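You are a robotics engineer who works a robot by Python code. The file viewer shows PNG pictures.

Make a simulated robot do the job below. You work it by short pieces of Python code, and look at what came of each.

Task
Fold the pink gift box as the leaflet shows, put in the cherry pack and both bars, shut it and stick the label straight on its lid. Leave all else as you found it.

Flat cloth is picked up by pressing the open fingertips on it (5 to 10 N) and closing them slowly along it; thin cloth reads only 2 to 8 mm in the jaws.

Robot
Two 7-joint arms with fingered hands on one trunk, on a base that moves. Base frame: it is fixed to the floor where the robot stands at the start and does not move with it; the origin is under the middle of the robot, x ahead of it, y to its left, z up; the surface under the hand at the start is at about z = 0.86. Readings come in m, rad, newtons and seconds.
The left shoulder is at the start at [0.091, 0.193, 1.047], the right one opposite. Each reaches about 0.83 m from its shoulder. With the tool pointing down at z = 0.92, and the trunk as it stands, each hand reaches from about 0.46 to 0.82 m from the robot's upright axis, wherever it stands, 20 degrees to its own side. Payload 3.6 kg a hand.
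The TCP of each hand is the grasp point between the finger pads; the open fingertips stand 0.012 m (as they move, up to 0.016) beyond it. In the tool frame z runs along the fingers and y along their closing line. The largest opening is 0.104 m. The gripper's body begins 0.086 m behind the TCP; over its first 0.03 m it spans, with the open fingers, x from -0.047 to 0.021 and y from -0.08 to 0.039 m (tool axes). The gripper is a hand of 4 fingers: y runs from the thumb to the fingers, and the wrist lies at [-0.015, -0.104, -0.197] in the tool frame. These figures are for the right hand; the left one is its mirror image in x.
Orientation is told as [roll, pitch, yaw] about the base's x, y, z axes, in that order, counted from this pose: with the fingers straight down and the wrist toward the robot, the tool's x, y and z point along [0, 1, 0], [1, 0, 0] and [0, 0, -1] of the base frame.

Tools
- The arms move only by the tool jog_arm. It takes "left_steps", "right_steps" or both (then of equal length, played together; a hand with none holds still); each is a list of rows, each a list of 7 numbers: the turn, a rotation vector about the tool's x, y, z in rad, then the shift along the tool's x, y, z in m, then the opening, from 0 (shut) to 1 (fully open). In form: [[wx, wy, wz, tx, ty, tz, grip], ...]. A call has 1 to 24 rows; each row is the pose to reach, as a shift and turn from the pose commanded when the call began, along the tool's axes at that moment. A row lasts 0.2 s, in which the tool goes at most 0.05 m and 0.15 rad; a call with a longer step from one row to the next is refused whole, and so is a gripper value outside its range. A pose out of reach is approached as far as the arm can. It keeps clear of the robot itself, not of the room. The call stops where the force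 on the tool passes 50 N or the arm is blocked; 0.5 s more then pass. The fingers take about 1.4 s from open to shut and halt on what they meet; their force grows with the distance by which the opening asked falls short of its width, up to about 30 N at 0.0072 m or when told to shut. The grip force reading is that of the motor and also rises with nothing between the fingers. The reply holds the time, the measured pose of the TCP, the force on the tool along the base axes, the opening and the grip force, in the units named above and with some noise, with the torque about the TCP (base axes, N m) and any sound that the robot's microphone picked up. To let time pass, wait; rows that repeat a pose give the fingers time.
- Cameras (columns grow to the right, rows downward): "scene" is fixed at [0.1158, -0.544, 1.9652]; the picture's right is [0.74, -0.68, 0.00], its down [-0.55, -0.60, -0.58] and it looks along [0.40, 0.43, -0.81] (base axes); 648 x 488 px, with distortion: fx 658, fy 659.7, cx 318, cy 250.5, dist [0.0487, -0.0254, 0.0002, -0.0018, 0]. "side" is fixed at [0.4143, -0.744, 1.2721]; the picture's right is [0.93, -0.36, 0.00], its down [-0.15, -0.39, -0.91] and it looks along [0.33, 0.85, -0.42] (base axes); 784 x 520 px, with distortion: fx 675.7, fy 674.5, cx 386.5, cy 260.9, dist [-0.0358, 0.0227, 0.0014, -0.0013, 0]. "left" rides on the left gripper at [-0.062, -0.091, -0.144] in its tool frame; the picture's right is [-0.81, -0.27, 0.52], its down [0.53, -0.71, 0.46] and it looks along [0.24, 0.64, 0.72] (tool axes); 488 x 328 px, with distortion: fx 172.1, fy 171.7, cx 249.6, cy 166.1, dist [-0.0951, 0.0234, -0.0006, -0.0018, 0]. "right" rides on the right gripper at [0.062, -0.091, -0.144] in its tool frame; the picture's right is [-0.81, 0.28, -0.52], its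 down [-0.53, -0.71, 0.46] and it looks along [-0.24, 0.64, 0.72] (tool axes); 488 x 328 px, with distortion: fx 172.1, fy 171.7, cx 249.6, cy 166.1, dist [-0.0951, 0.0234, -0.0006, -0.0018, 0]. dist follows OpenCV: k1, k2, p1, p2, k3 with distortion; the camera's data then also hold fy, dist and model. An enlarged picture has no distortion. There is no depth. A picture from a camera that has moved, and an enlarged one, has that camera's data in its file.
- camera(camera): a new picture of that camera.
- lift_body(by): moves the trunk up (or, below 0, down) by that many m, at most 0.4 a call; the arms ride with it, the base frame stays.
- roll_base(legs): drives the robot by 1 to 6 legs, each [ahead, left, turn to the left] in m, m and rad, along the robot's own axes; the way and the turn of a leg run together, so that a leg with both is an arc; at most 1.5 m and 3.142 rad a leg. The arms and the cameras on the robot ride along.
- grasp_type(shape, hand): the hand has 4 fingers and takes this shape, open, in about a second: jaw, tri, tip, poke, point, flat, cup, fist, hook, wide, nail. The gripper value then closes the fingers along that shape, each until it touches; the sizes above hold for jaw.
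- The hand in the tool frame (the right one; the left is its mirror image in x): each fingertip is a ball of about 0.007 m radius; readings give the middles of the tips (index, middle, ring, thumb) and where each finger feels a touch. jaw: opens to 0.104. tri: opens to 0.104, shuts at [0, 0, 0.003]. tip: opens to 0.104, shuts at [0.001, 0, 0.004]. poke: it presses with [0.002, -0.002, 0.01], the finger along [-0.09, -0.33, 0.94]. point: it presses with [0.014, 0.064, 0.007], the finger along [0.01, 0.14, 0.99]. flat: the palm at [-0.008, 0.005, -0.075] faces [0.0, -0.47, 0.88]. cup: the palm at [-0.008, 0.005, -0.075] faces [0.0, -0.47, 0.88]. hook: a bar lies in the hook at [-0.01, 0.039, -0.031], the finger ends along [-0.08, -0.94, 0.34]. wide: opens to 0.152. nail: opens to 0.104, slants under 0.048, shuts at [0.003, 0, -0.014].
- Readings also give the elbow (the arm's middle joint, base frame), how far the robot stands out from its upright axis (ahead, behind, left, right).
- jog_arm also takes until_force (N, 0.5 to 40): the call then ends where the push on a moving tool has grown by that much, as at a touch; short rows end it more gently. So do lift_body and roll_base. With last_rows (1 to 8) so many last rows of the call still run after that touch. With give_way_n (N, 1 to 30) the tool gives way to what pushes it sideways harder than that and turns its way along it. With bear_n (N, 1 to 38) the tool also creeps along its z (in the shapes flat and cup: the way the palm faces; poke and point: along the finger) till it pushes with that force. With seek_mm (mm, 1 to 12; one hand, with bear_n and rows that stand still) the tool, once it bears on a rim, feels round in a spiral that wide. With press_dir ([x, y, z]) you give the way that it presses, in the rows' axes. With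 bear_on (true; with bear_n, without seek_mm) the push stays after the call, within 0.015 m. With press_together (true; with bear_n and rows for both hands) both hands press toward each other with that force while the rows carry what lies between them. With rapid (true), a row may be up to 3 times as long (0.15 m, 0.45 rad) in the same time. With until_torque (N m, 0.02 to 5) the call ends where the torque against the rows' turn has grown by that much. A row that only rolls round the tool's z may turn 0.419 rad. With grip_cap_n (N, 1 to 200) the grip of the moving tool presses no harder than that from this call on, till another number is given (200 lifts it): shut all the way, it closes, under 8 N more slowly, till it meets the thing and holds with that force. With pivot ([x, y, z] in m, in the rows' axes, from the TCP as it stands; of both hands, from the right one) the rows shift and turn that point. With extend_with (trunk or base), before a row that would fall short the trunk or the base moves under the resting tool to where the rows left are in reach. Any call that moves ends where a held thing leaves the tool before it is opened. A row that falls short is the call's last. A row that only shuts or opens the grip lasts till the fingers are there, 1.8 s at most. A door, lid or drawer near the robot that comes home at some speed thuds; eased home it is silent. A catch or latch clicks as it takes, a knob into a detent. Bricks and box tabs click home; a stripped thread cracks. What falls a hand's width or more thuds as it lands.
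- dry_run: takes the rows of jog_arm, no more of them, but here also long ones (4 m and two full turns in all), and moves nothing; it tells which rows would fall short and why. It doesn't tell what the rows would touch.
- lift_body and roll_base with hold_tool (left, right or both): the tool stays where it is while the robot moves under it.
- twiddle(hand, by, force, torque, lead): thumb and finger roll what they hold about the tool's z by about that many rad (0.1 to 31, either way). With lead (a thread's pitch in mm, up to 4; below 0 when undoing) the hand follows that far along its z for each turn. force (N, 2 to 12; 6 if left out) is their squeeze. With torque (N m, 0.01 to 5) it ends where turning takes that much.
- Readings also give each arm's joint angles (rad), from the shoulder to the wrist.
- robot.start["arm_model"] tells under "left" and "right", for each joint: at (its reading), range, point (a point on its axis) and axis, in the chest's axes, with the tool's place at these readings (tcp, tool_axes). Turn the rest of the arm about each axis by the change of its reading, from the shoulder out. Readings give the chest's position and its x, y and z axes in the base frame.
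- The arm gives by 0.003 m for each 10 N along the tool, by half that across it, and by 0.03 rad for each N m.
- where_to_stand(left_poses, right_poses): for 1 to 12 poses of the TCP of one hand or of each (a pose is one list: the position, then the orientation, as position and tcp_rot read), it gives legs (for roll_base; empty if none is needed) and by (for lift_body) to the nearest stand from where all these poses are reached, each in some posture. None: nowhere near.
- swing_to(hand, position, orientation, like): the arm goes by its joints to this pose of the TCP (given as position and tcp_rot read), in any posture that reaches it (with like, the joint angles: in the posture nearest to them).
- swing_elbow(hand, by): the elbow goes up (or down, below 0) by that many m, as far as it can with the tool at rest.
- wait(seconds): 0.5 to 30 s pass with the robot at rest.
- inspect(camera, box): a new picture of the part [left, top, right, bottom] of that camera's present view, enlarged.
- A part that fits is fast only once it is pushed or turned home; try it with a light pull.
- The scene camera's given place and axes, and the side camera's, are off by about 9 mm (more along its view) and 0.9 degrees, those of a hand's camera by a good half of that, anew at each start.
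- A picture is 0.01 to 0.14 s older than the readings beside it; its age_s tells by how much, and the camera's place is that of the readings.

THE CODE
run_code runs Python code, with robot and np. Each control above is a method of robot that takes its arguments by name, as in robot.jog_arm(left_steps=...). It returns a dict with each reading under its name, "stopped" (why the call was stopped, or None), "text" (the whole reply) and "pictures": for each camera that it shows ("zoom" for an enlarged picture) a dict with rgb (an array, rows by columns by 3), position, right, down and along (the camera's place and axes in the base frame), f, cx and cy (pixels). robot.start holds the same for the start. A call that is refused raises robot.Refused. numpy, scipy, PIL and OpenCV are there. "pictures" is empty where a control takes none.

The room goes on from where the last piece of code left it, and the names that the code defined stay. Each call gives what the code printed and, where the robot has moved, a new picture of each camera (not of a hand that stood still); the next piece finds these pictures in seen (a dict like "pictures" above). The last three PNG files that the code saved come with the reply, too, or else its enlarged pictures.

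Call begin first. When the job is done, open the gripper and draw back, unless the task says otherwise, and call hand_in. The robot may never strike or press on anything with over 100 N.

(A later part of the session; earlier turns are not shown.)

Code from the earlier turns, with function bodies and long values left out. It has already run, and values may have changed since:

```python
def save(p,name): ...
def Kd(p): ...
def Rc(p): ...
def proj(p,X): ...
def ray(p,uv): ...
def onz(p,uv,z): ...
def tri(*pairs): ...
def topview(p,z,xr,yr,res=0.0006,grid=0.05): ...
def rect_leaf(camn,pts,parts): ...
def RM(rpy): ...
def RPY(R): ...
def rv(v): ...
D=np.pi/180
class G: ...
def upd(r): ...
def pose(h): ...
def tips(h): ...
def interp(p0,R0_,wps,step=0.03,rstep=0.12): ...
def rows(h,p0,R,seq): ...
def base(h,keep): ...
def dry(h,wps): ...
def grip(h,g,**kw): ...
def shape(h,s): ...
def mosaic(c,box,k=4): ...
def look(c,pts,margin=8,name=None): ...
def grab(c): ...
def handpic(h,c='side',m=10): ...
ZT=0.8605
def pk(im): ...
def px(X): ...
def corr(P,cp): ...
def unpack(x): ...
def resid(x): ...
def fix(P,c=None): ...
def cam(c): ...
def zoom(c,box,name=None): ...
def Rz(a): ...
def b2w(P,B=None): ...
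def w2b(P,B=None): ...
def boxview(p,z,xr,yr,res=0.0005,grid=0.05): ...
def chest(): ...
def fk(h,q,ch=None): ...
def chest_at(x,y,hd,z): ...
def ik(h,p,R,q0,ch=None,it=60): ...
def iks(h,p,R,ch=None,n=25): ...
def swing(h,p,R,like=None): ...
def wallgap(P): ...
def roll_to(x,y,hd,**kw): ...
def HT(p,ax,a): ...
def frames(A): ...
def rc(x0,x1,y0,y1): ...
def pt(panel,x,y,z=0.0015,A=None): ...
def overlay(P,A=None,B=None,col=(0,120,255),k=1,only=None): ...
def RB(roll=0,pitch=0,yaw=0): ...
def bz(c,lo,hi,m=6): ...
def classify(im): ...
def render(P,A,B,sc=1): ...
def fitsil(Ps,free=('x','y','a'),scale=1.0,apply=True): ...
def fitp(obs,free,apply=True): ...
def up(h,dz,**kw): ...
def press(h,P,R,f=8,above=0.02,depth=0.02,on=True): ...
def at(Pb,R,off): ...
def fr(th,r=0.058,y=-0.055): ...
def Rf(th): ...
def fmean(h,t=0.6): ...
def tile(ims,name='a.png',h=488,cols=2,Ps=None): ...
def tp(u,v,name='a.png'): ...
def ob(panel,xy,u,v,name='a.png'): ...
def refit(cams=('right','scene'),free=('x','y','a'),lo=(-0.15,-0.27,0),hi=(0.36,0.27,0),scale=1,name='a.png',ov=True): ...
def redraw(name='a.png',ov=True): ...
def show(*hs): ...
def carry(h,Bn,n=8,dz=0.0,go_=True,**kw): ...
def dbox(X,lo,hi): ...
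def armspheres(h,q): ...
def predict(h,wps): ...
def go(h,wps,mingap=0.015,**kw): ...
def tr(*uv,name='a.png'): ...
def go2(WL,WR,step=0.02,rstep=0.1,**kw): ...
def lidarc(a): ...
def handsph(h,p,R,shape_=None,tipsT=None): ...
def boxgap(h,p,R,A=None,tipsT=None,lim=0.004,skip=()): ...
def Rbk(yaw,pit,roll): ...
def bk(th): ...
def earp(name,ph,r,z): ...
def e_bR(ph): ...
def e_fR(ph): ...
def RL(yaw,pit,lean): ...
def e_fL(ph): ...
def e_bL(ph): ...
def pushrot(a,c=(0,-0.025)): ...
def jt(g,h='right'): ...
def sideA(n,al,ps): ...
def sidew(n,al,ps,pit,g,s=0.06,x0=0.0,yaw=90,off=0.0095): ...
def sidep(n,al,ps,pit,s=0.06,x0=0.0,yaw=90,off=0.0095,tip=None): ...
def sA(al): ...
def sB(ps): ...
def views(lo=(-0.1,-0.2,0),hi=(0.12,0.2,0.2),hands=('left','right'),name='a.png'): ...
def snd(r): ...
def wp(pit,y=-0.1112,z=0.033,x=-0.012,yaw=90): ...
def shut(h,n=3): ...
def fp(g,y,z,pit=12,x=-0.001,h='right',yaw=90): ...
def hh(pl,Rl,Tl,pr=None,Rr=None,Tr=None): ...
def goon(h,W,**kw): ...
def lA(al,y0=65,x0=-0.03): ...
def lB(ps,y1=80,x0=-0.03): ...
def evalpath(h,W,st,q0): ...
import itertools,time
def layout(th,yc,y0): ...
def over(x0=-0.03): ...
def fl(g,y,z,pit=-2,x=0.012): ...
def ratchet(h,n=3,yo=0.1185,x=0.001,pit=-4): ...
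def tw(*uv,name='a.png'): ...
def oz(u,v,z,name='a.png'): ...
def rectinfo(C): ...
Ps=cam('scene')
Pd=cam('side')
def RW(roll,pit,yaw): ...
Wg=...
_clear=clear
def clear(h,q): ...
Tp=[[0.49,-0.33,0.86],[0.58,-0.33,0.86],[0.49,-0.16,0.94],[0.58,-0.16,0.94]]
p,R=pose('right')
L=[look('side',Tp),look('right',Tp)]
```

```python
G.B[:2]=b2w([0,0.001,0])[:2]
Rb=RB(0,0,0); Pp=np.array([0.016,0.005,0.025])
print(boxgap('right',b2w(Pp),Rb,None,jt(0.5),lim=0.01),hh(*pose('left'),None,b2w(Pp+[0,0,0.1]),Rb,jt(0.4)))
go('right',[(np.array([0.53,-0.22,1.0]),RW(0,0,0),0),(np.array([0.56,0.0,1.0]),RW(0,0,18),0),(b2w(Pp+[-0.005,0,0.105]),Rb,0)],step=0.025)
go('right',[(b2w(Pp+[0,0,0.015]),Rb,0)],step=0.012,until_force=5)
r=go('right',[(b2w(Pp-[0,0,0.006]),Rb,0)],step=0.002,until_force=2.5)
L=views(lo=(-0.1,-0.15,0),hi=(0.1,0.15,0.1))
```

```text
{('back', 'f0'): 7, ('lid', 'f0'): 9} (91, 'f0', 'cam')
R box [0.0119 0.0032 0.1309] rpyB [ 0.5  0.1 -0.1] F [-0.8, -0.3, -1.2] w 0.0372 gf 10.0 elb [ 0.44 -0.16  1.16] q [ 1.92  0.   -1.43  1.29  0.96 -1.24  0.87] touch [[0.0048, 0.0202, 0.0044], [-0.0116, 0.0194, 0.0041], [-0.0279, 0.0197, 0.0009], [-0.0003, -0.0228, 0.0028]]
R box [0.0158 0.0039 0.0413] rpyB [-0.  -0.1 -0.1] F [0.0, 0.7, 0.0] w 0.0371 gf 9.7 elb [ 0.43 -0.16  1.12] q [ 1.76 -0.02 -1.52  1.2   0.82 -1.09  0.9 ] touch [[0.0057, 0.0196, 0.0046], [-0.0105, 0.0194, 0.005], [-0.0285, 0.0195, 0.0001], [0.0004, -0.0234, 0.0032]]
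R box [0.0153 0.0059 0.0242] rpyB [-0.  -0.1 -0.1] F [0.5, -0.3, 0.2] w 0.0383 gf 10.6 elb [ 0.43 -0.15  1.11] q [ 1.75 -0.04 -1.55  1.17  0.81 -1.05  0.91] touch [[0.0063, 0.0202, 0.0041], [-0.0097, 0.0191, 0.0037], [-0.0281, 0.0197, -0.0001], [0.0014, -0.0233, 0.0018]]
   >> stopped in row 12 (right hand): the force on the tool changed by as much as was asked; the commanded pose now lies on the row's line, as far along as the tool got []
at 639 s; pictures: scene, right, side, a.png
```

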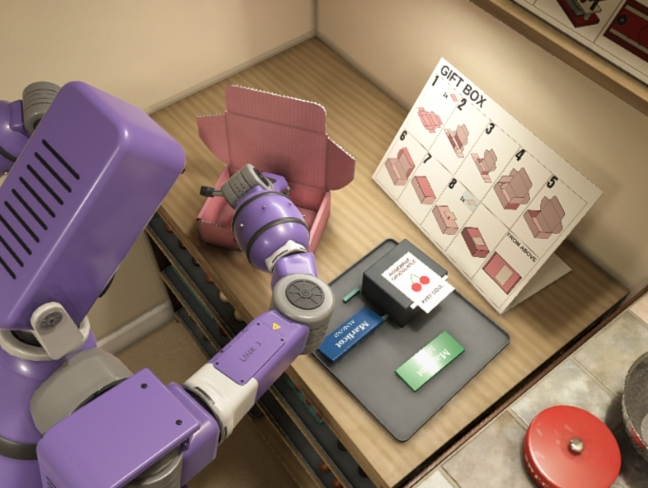

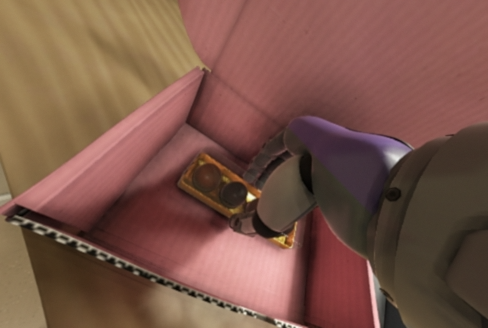

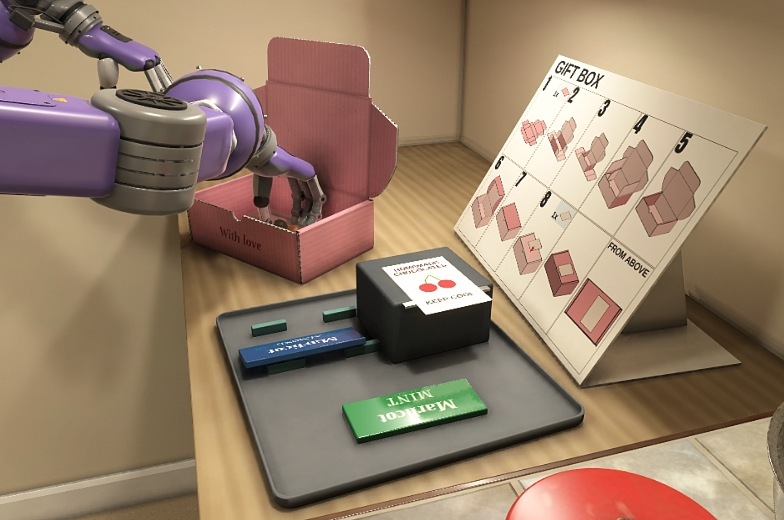

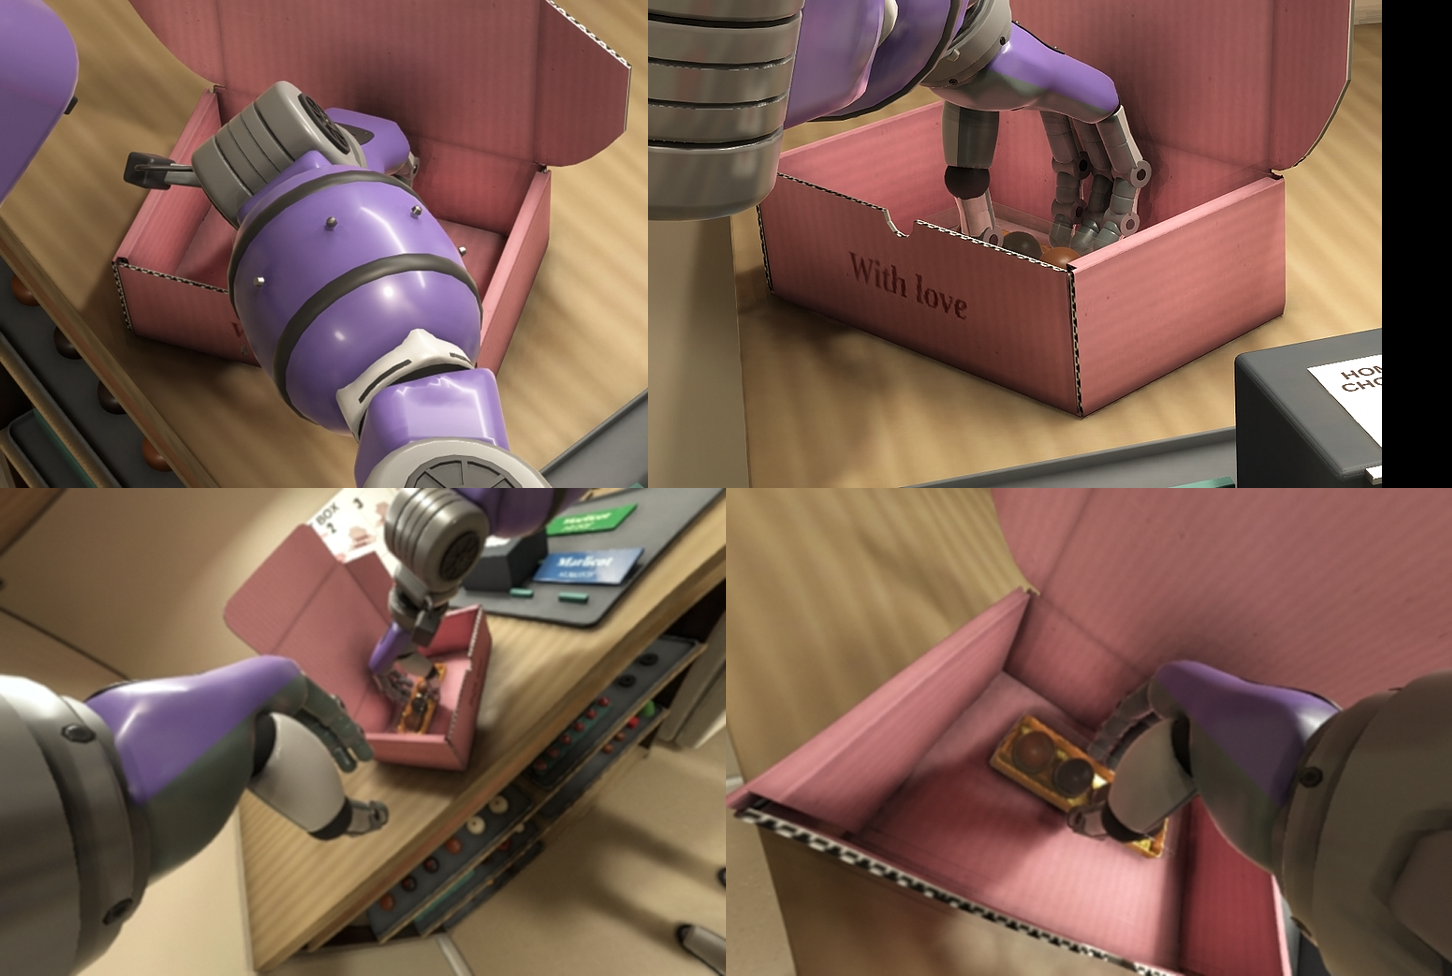

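```python
p,R=pose('right')
go('right',[(p,R,0.52)]*3,quiet=True)
goon('right',[(b2w([0.013,0.005,0.062]),Rb,0.52)],step=0.01)
Rn=RB(0,-14,0)
go('right',[(b2w([-0.01,0.008,0.065]),RB(0,-7,0),0.3),(b2w([-0.033,0.011,0.06]),Rn,0.06)],step=0.008)
print(boxgap('right',b2w([-0.033,0.011,0.022]),Rn,None,jt(0.06),lim=0.008))
```

```text
R box [0.0135 0.0047 0.0606] rpyB [ 0.  -0.2 -0.1] F [0.5, -0.8, -0.2] w 0.0542 gf 0.0 elb [ 0.43 -0.16  1.12] q [ 1.8  -0.02 -1.51  1.23  0.85 -1.12  0.9 ] touch None
R box [-0.0334  0.0109  0.0611] rpyB [ -0.2 -13.8   0.2] F [0.4, 0.8, 0.2] w 0.0112 gf 9.8 elb [ 0.43 -0.22  1.1 ] q [ 1.74  0.17 -1.58  1.69  0.45 -1.17  1.25] touch None
{('base', 'tip3'): 6, ('front', 'th'): -8, ('front', 'thb'): -3}
at 645 s; pictures: scene, right, side
```

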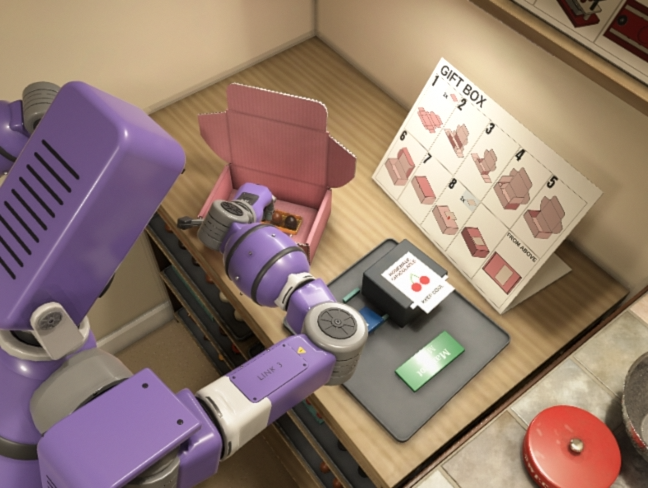

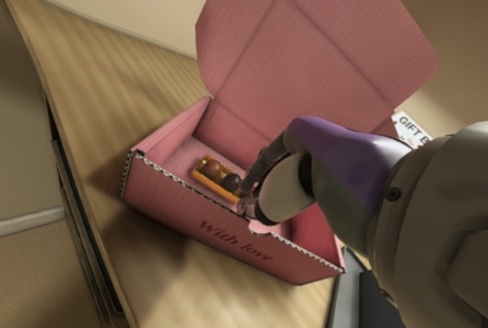

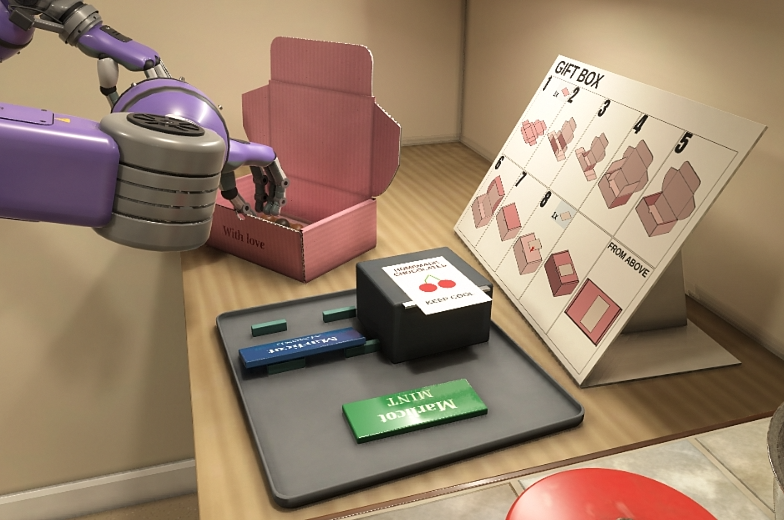

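```python
go('right',[(b2w([-0.02,0.0,0.125]),RB(0,-5,0),0.6)],step=0.02,quiet=True,grip_cap_n=200)
Pr=cam('right'); Pr['cam']='right'
go('right',[(np.array([0.56,-0.02,1.0]),RW(0,0,45),0.6),(np.array([0.56,-0.2,1.0]),RW(0,0,75),0.6),(np.array([0.603,-0.275,0.975]),RW(0,0,87),0.6)],step=0.03)
L=[bz('scene',(-0.1,-0.15,0),(0.1,0.15,0.1)),bz('side',(-0.1,-0.15,0),(0.1,0.15,0.1)),Pr,bz('left',(-0.1,-0.15,0),(0.1,0.15,0.1))]
G.Ps=L; redraw(ov=False)
```

```text
R box [-0.2285 -0.3778  0.1128] rpyB [ 0.2 -0.3 56.6] F [0.2, -0.6, -0.2] w 0.0619 gf 0.1 elb [ 0.33 -0.46  1.16] q [ 1.77  1.03 -1.25  1.34  2.02 -1.38 -1.2 ] touch None
at 649 s; pictures: scene, right, side, a.png
```

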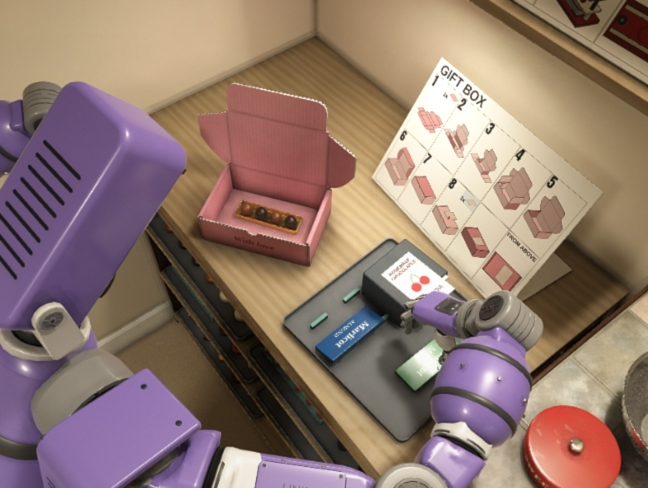

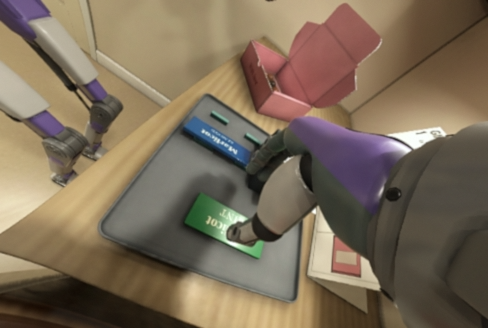

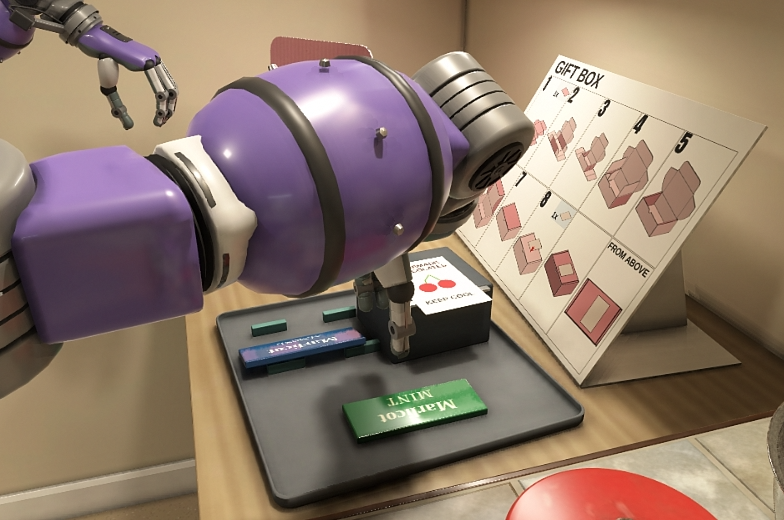

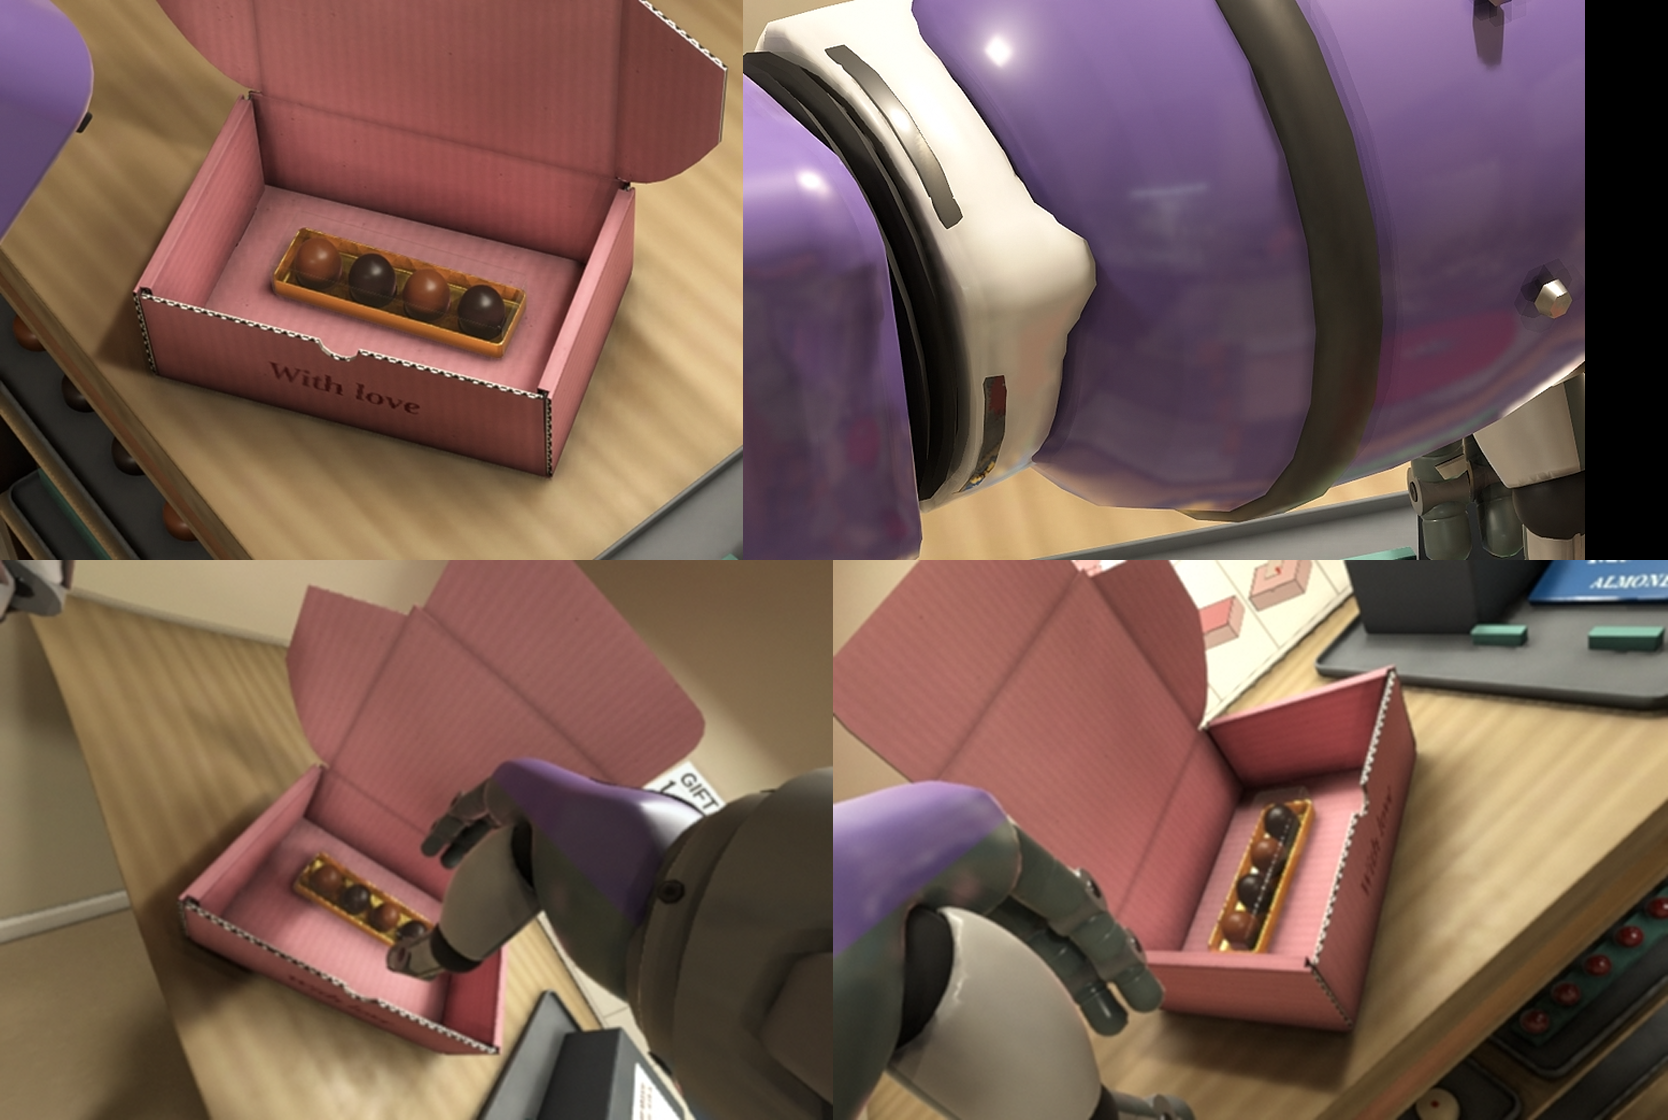

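```python
obs=[ob('base',(-0.076,-0.117),550,474),ob('base',(-0.076,0.117),152,372),ob('front',(-0.148,0.113),142,293),ob('front',(-0.148,-0.113),545,393),ob('front',(-0.148,0.113),186,901),ob('front',(-0.148,-0.113),495,1048),ob('front',(-0.148,0.113),1313,966),ob('front',(-0.148,-0.113),1393,673),ob('back',(0.147,0.113),249,94),ob('back',(0.147,-0.113),627,186)]
fitp(obs,['x','y','a','front','back'])
PC=np.array([w2b(oz(u,v,ZT+0.019)) for u,v in ((272,277),(301,228),(525,291),(501,344))]); print(np.round(PC,3),PC.mean(0))
Rg=RW(0,0,87)
go('right',[(np.array([0.602,-0.2745,0.895]),Rg,0.62)],step=0.015,until_force=4)
r=go('right',[(np.array([0.602,-0.2745,0.868]),Rg,0.62)],step=0.002,until_force=2.5)
print(pose('right')[0])
Tg=[[0.55,-0.33,0.86],[0.70,-0.33,0.86],[0.55,-0.22,0.92],[0.70,-0.22,0.92]]
tile([look('side',Tg),look('right',Tg)])
```

```text
fit B [0.6131 0.1694] 30.8 {'front': np.float64(88.7), 'back': np.float64(89.4)} res [ 1.7  1.2  1.4  0.2 -0.7  0.3 -1.6  1.9  1.1  1.2 -1.2  0.7 -2.6  0.6 -2.3  0.5 -1.3  0.7  0.2 -1.2]
[[-0.005  0.072  0.019]
 [ 0.034  0.069  0.019]
 [ 0.028 -0.068  0.019]
 [-0.012 -0.067  0.019]] [0.0114 0.0016 0.019 ]
R box [-0.2377 -0.3765  0.0347] rpyB [-0.2  0.3 56.2] F [-0.2, 0.0, 0.0] w 0.0647 gf 0.1 elb [ 0.34 -0.45  1.13] q [ 1.65  1.   -1.31  1.28  2.01 -1.24 -1.31] touch None
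R box [-0.2363 -0.3741  0.0152] rpyB [ 0.1  0.1 56.1] F [-0.2, 1.3, -0.1] w 0.0655 gf 0.0 elb [ 0.33 -0.44  1.12] q [ 1.61  0.97 -1.3   1.25  2.01 -1.23 -1.34] touch [None, [-0.007, 0.0386, 0.0118], None, None]
   >> stopped in row 13 (right hand): the force on the tool changed by as much as was asked; the commanded pose now lies on the row's line, as far along as the tool got []
[ 0.6021 -0.273   0.8757]
at 656 s; pictures: scene, right, side, a.png
```

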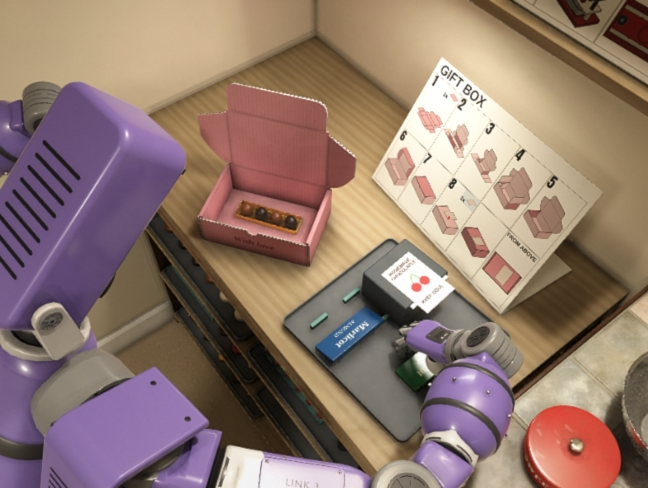

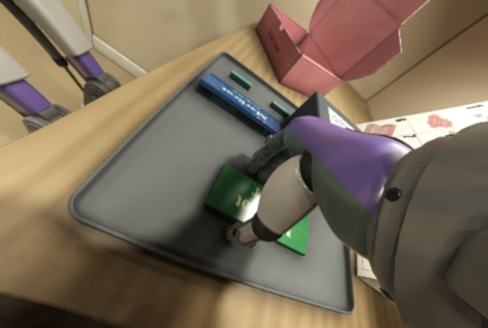

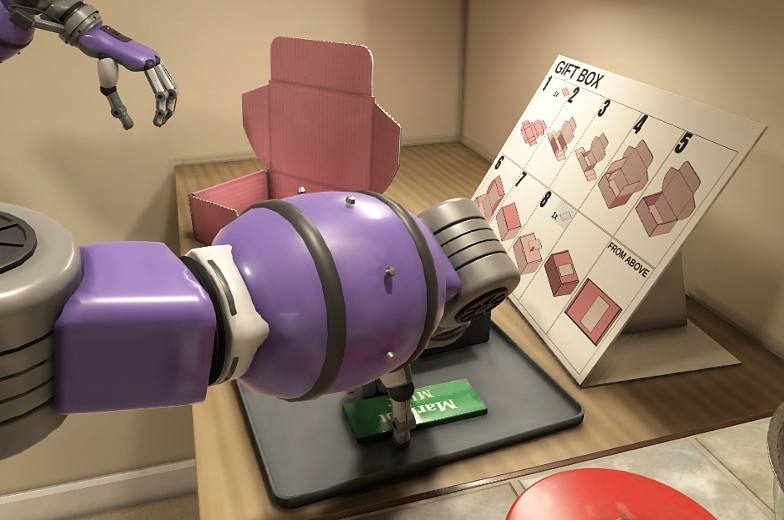

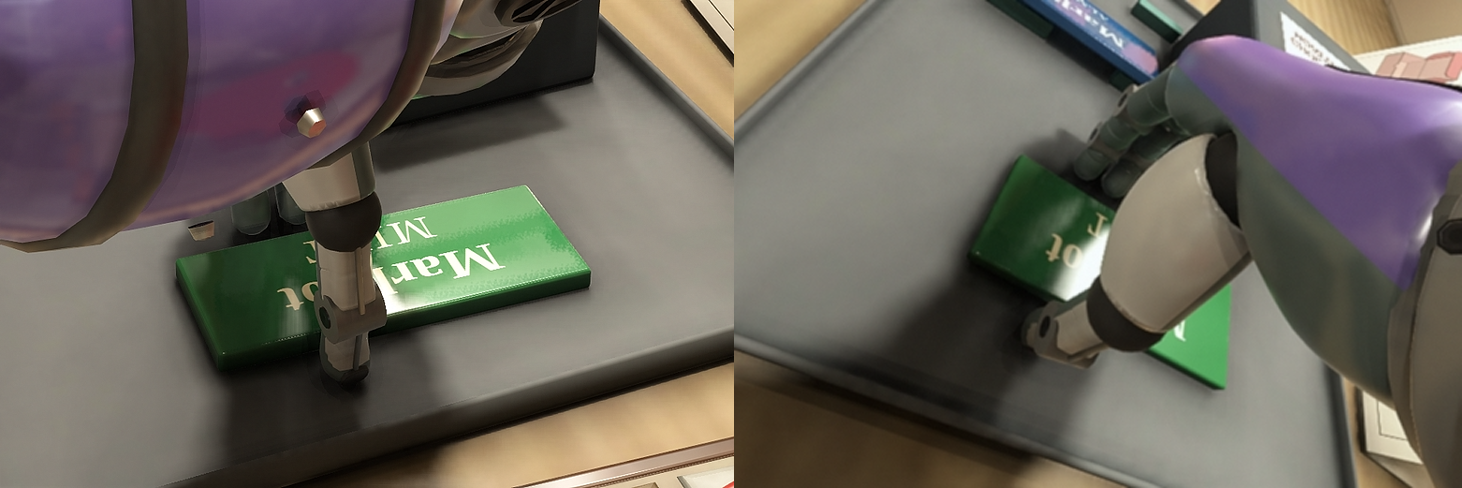

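```python
Rg=RW(0,-1.5,87)
go('right',[(np.array([0.603,-0.274,0.875]),Rg,0.62)]*2,step=0.002)
r=upd(robot.jog_arm(right_steps=[[0,0,0,0,0,0,0]]*3,grip_cap_n=12)); G.grip['right']=0; show('right')
p,R=pose('right')
go('right',[(p+[0,0,0.008],R,0),(p+[-0.01,-0.003,0.022],R,0)],step=0.004)
tile([look('side',Tg),look('right',Tg)])
```

```text
R box [-0.2339 -0.3768  0.0163] rpyB [-0.2 -1.5 56.1] F [-0.7, 0.6, 3.7] w 0.065 gf 0.0 elb [ 0.34 -0.45  1.12] q [ 1.6   0.98 -1.28  1.23  2.04 -1.23 -1.38] touch [None, None, None, [0.0031, -0.0433, 0.0111]]
R box [-0.2364 -0.3775  0.0151] rpyB [-0.5 -1.7 56.1] F [0.0, -0.1, 5.1] w 0.0437 gf 12.0 elb [ 0.34 -0.45  1.12] q [ 1.6   0.98 -1.28  1.23  2.04 -1.23 -1.38] touch [[0.0056, 0.0212, 0.0062], [-0.0111, 0.0223, 0.0059], [-0.028, 0.0222, 0.0062], [0.0012, -0.0308, 0.0043]]
R box [-0.2463 -0.3744  0.0368] rpyB [-0.2 -1.7 56.1] F [-0.4, -0.8, -0.6] w 0.0389 gf 12.5 elb [ 0.32 -0.46  1.13] q [ 1.61  1.03 -1.27  1.32  2.04 -1.24 -1.33] touch [[0.0092, 0.0257, 0.0114], [-0.0096, 0.0244, 0.0119], None, [-0.0004, -0.0258, 0.0063]]
at 660 s; pictures: scene, right, side, a.png
```

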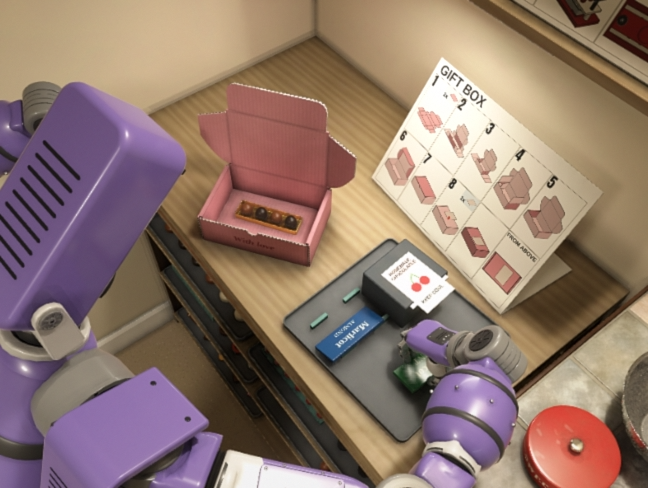

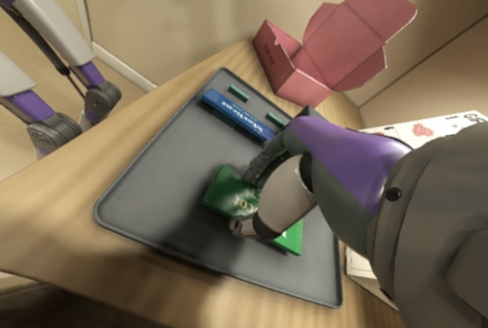

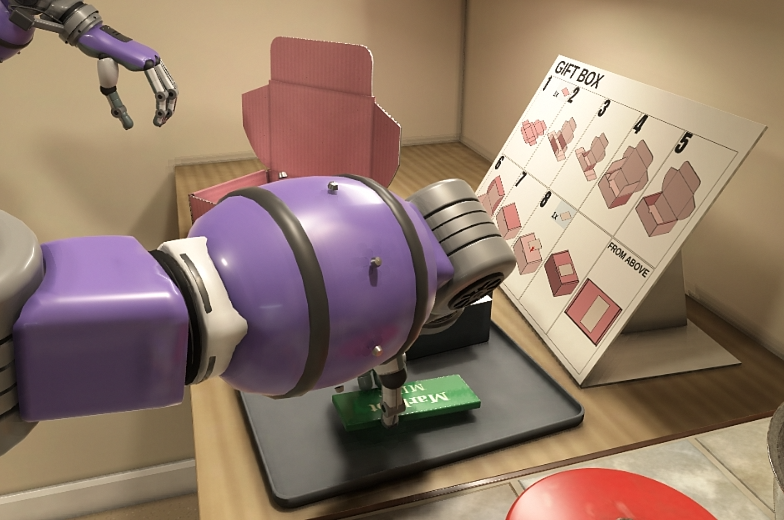

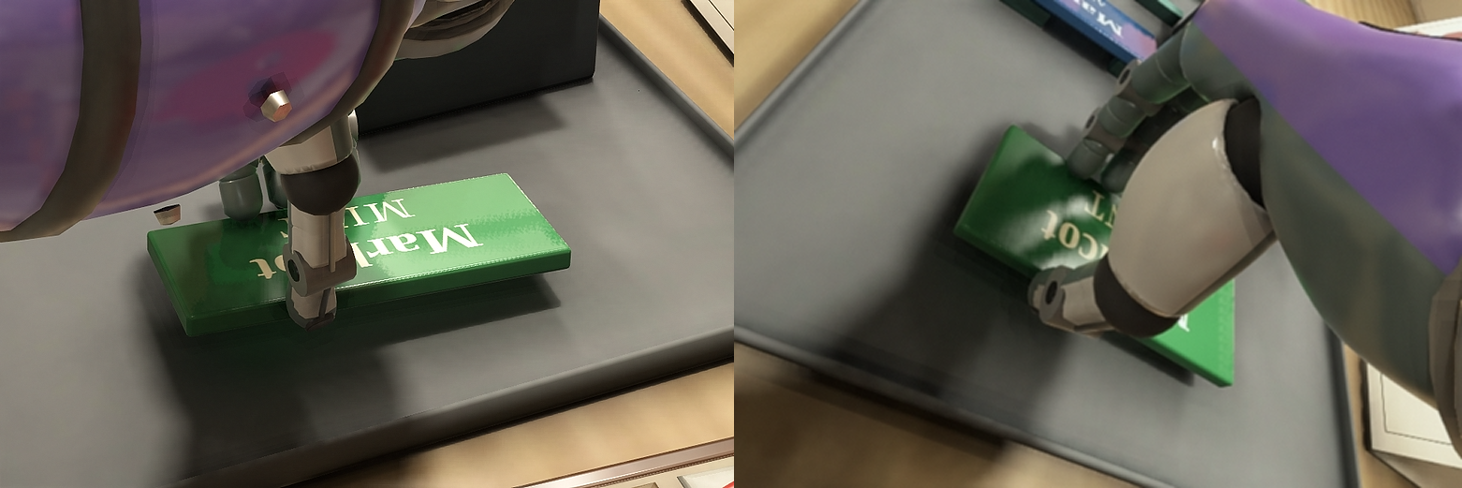

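```python
r=upd(robot.wait(seconds=1.0)); show('right'); print(r['right_fingertips'])
p,R=pose('right')
pts=[p+R@v for v in ([0.04,-0.04,0.0],[-0.03,0.05,0.02],[0.04,0.05,-0.02],[-0.03,-0.04,0.02])]
L=[look('right',pts),look('left',pts,margin=12),look('scene',pts),look('side',pts)]
tile(L)
```

```text
R box [-0.2461 -0.3742  0.0366] rpyB [-0.2 -1.7 56.2] F [-0.6, 0.0, -0.6] w 0.0389 gf 12.3 elb [ 0.32 -0.46  1.13] q [ 1.61  1.03 -1.27  1.32  2.04 -1.24 -1.33] touch [[0.0088, 0.0251, 0.0122], [-0.0083, 0.0253, 0.0119], None, [-0.0002, -0.0264, 0.0062]]
[[0.0057, 0.0236, 0.0043], [-0.0114, 0.0266, 0.0037], [-0.0283, 0.0211, 0.0003], [0.0005, -0.0311, 0.0031]]
at 661 s; pictures: scene, side, a.png
```

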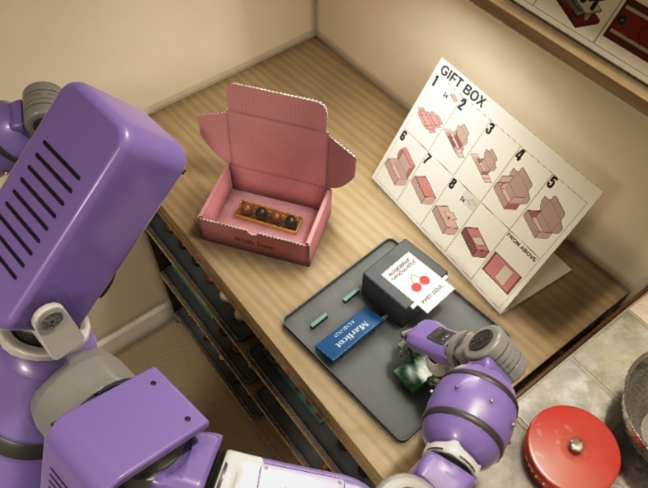

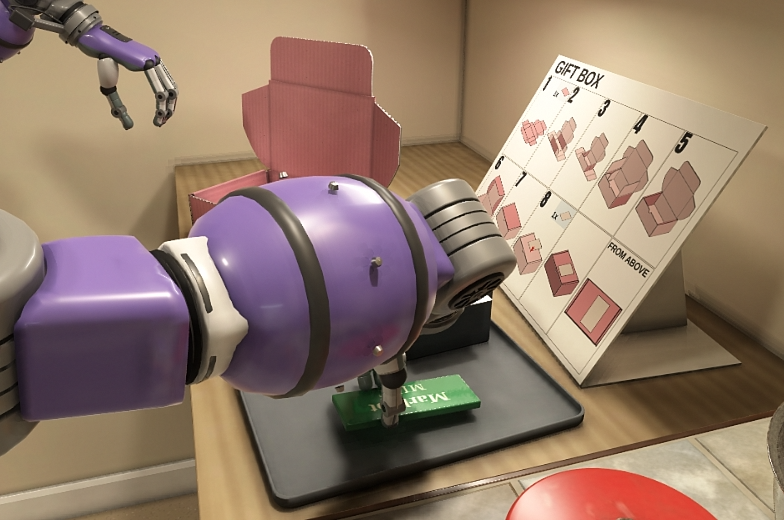

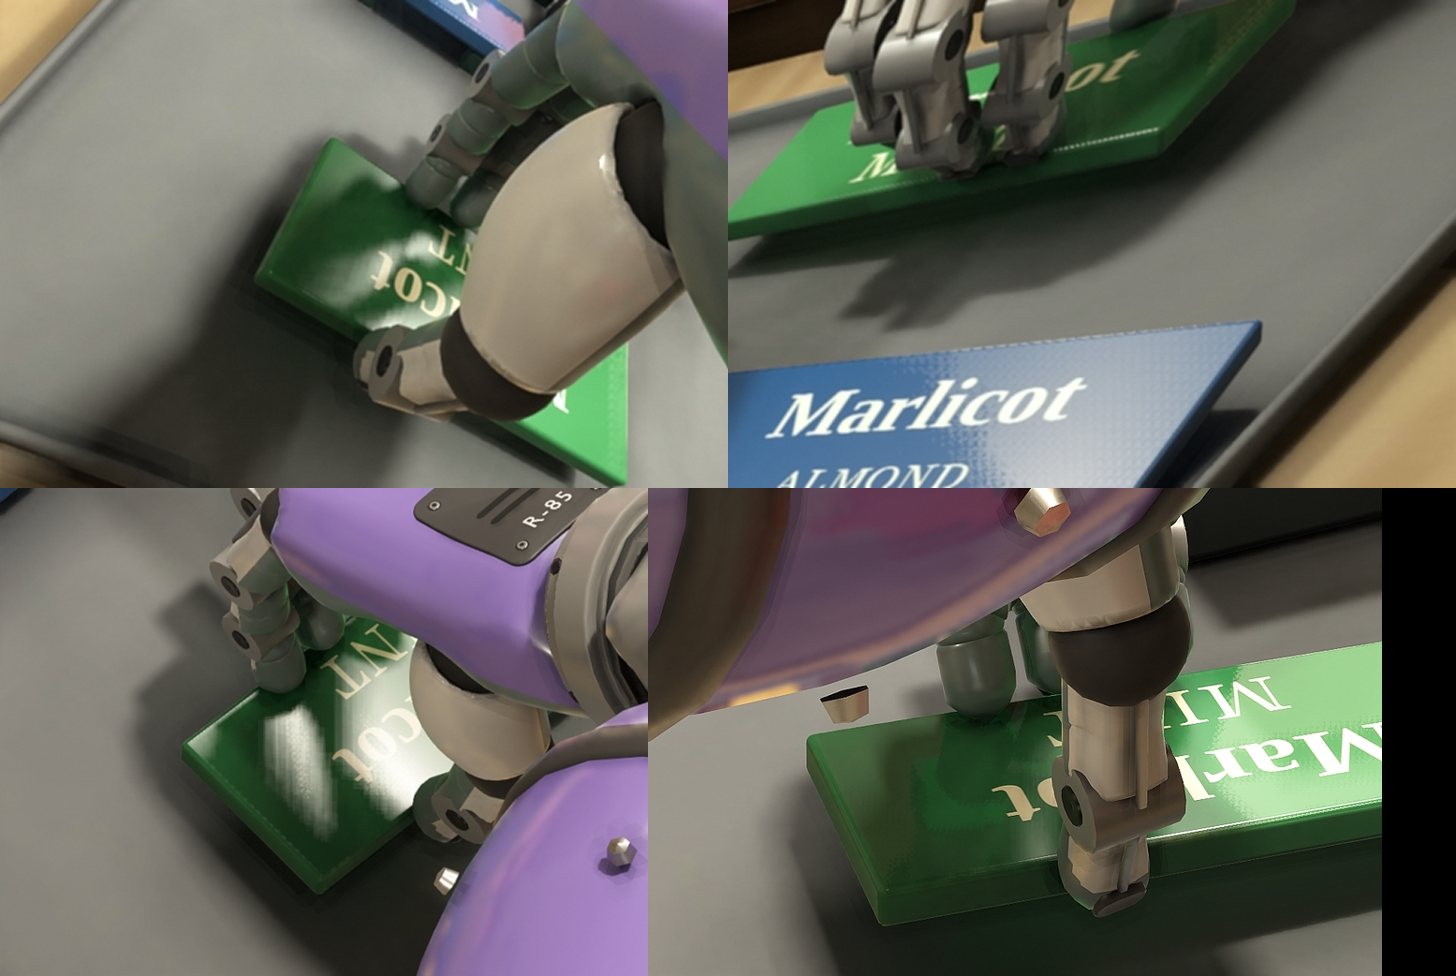

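```python
p,R=pose('right')
go('right',[(np.array([0.565,-0.262,p[2]]),R,0)],step=0.005)
r=go('right',[(np.array([0.565,-0.262,0.874]),R,0)],step=0.002,until_force=2.5)
p,R=pose('right')
go('right',[(p,R,0.5),(p,R,0.64)],quiet=True)
go('right',[(p+[0,0,0.03],R,0.64)],step=0.01,quiet=True)
Tg=[[0.50,-0.32,0.86],[0.68,-0.32,0.86],[0.50,-0.2,0.9],[0.68,-0.2,0.9]]
L=[look('side',Tg),look('right',Tg),look('left',Tg),look('scene',Tg)]; tile(L,Ps=L)
```

```text
R box [-0.2624 -0.3479  0.0361] rpyB [-0.2 -1.6 56.2] F [-1.0, -0.1, -0.9] w 0.0389 gf 11.4 elb [ 0.3  -0.47  1.13] q [ 1.58  1.11 -1.26  1.5   2.02 -1.17 -1.24] touch [[0.0086, 0.0253, 0.0124], [-0.01, 0.0248, 0.0123], None, [0.0001, -0.0256, 0.0065]]
R box [-0.2629 -0.3445  0.0216] rpyB [-0.2 -1.7 56.2] F [0.1, 0.8, 0.4] w 0.0331 gf 11.8 elb [ 0.3  -0.47  1.12] q [ 1.55  1.1  -1.26  1.49  2.01 -1.15 -1.26] touch [[0.0053, 0.0239, 0.0123], None, None, [-0.0059, -0.0268, 0.0095]]
   >> stopped in row 10 (right hand): the force on the tool changed by as much as was asked; the commanded pose now lies on the row's line, as far along as the tool got []
at 668 s; pictures: scene, right, side, a.png
```

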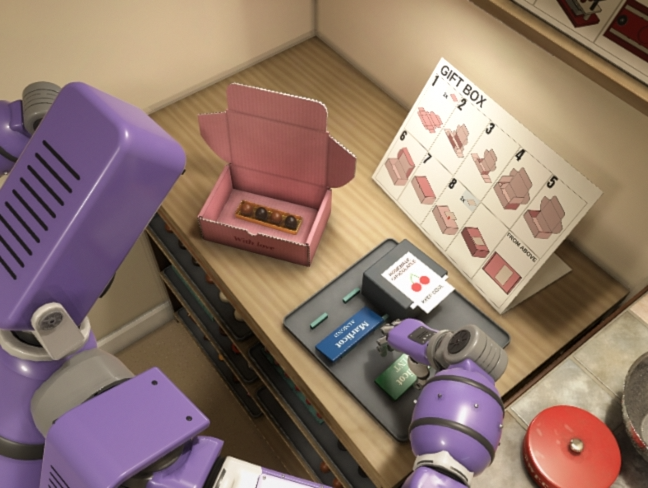

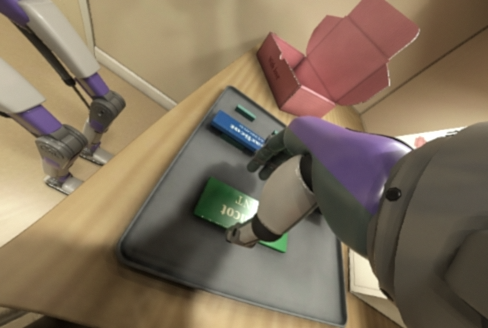

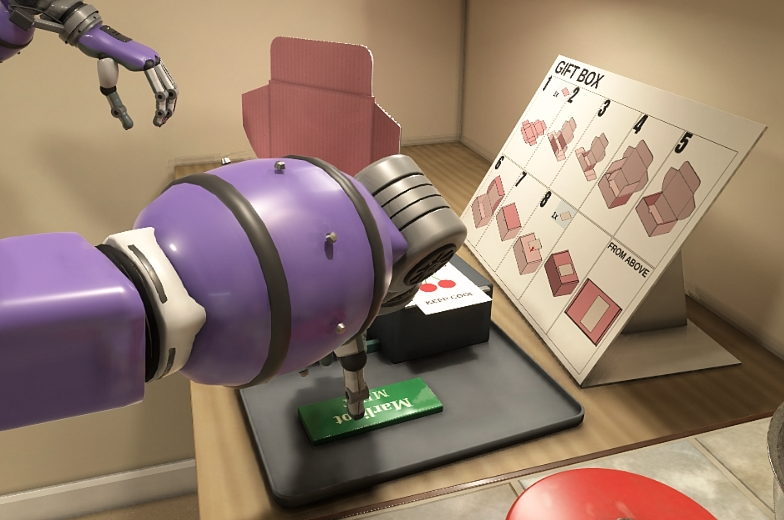

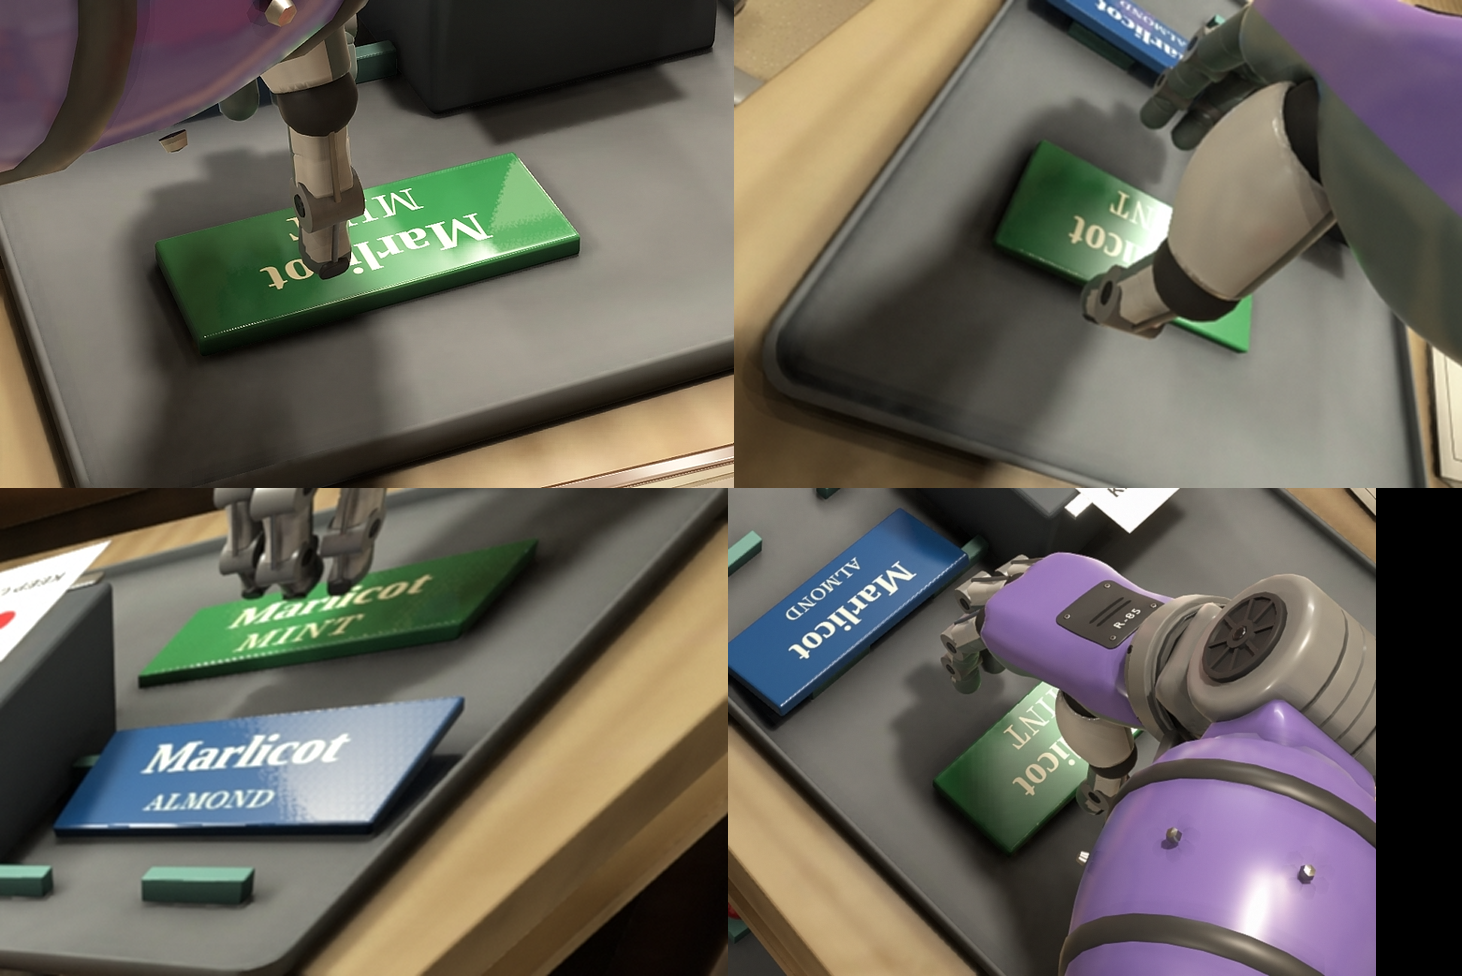

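```python
GB=rectinfo([oz(u,v,0.8722) for u,v in ((157,242),(517,152),(579,235),(203,338))])
c=GB.mean(0); ang=np.arctan2(*((GB[1]-GB[0])+(GB[2]-GB[3]))[1::-1])/D; print(ang)
Rg=RW(0,-1.2,90+ang); pg=np.array([c[0],c[1],0])-Rg@[-0.003,-0.001,0]
go('right',[(np.r_[pg[:2],0.892],Rg,0.6)],step=0.01,quiet=True)
r=go('right',[(np.r_[pg[:2],0.870],Rg,0.6)],step=0.002,until_force=2.5)
p,R=pose('right')
r=go('right',[(p-[0,0,0.0008],Rg,0.6)]*2)
r=upd(robot.jog_arm(right_steps=[[0,0,0,0,0,0,0]]*4,grip_cap_n=6)); G.grip['right']=0; show('right'); print(r['right_fingertips'])
p,R=pose('right')
r=go('right',[(p+[0,0,0.015],R,0)],step=0.003); print(r['right_fingertips'])
p,R=pose('right'); pts=[p+R@v for v in ([0.05,-0.04,0.0],[-0.05,0.05,0.02],[0.05,0.05,-0.02],[-0.05,-0.04,0.02])]
tile([look('right',pts),look('left',pts,margin=12),look('scene',pts),look('side',pts)])
```

```text
[[ 0.5268 -0.2369  0.8722]
 [ 0.6574 -0.2339  0.8722]
 [ 0.6575 -0.2838  0.8722]
 [ 0.528  -0.2875  0.8722]]
 centre [ 0.5924 -0.2605  0.8722] sides [0.1306 0.0499 0.1295 0.0507] dirs [   1.3  -89.9 -178.4   91.4]
1.4888301403848798
R box [-0.241  -0.358   0.0162] rpyB [ 0.  -1.4 60.4] F [0.6, 0.7, 0.8] w 0.0622 gf 0.1 elb [ 0.33 -0.45  1.11] q [ 1.56  0.97 -1.23  1.3   2.   -1.26 -1.37] touch [None, None, None, [0.004, -0.0433, 0.0122]]
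   >> stopped in row 11 (right hand): the force on the tool changed by as much as was asked; the commanded pose now lies on the row's line, as far along as the tool got []
R box [-0.2386 -0.3567  0.0153] rpyB [ 0.1 -0.7 60.8] F [-0.4, 0.1, 0.9] w 0.0621 gf 0.0 elb [ 0.33 -0.44  1.11] q [ 1.57  0.97 -1.24  1.29  1.99 -1.27 -1.37] touch [None, None, None, [0.0042, -0.0436, 0.0116]]
R box [-0.2387 -0.3567  0.0155] rpyB [ 0.  -0.7 60.9] F [-0.2, -0.7, 1.6] w 0.0469 gf 5.6 elb [ 0.33 -0.44  1.11] q [ 1.57  0.97 -1.24  1.29  1.99 -1.27 -1.37] touch [[0.0057, 0.024, 0.0044], [-0.0112, 0.023, 0.005], [-0.0284, 0.0221, 0.0045], [0.0007, -0.0302, 0.0051]]
[[0.0057, 0.0302, 0.0035], [-0.012, 0.0288, 0.0034], [-0.028, 0.027, 0.002], [0.0003, -0.0341, 0.0021]]
R box [-0.2403 -0.3568  0.0302] rpyB [ 0.1 -0.7 60.9] F [0.6, 0.2, -0.9] w 0.0464 gf 5.8 elb [ 0.33 -0.45  1.12] q [ 1.59  0.98 -1.23  1.31  1.99 -1.3  -1.34] touch [[0.0063, 0.0242, 0.0054], [-0.0111, 0.0238, 0.0054], [-0.0305, 0.0222, 0.0069], [0.0004, -0.0279, 0.0041]]
[[0.0057, 0.0302, 0.0035], [-0.012, 0.0288, 0.0034], [-0.0282, 0.0243, 0.0007], [0.0003, -0.0341, 0.0021]]
at 675 s; pictures: scene, right, side, a.png
```

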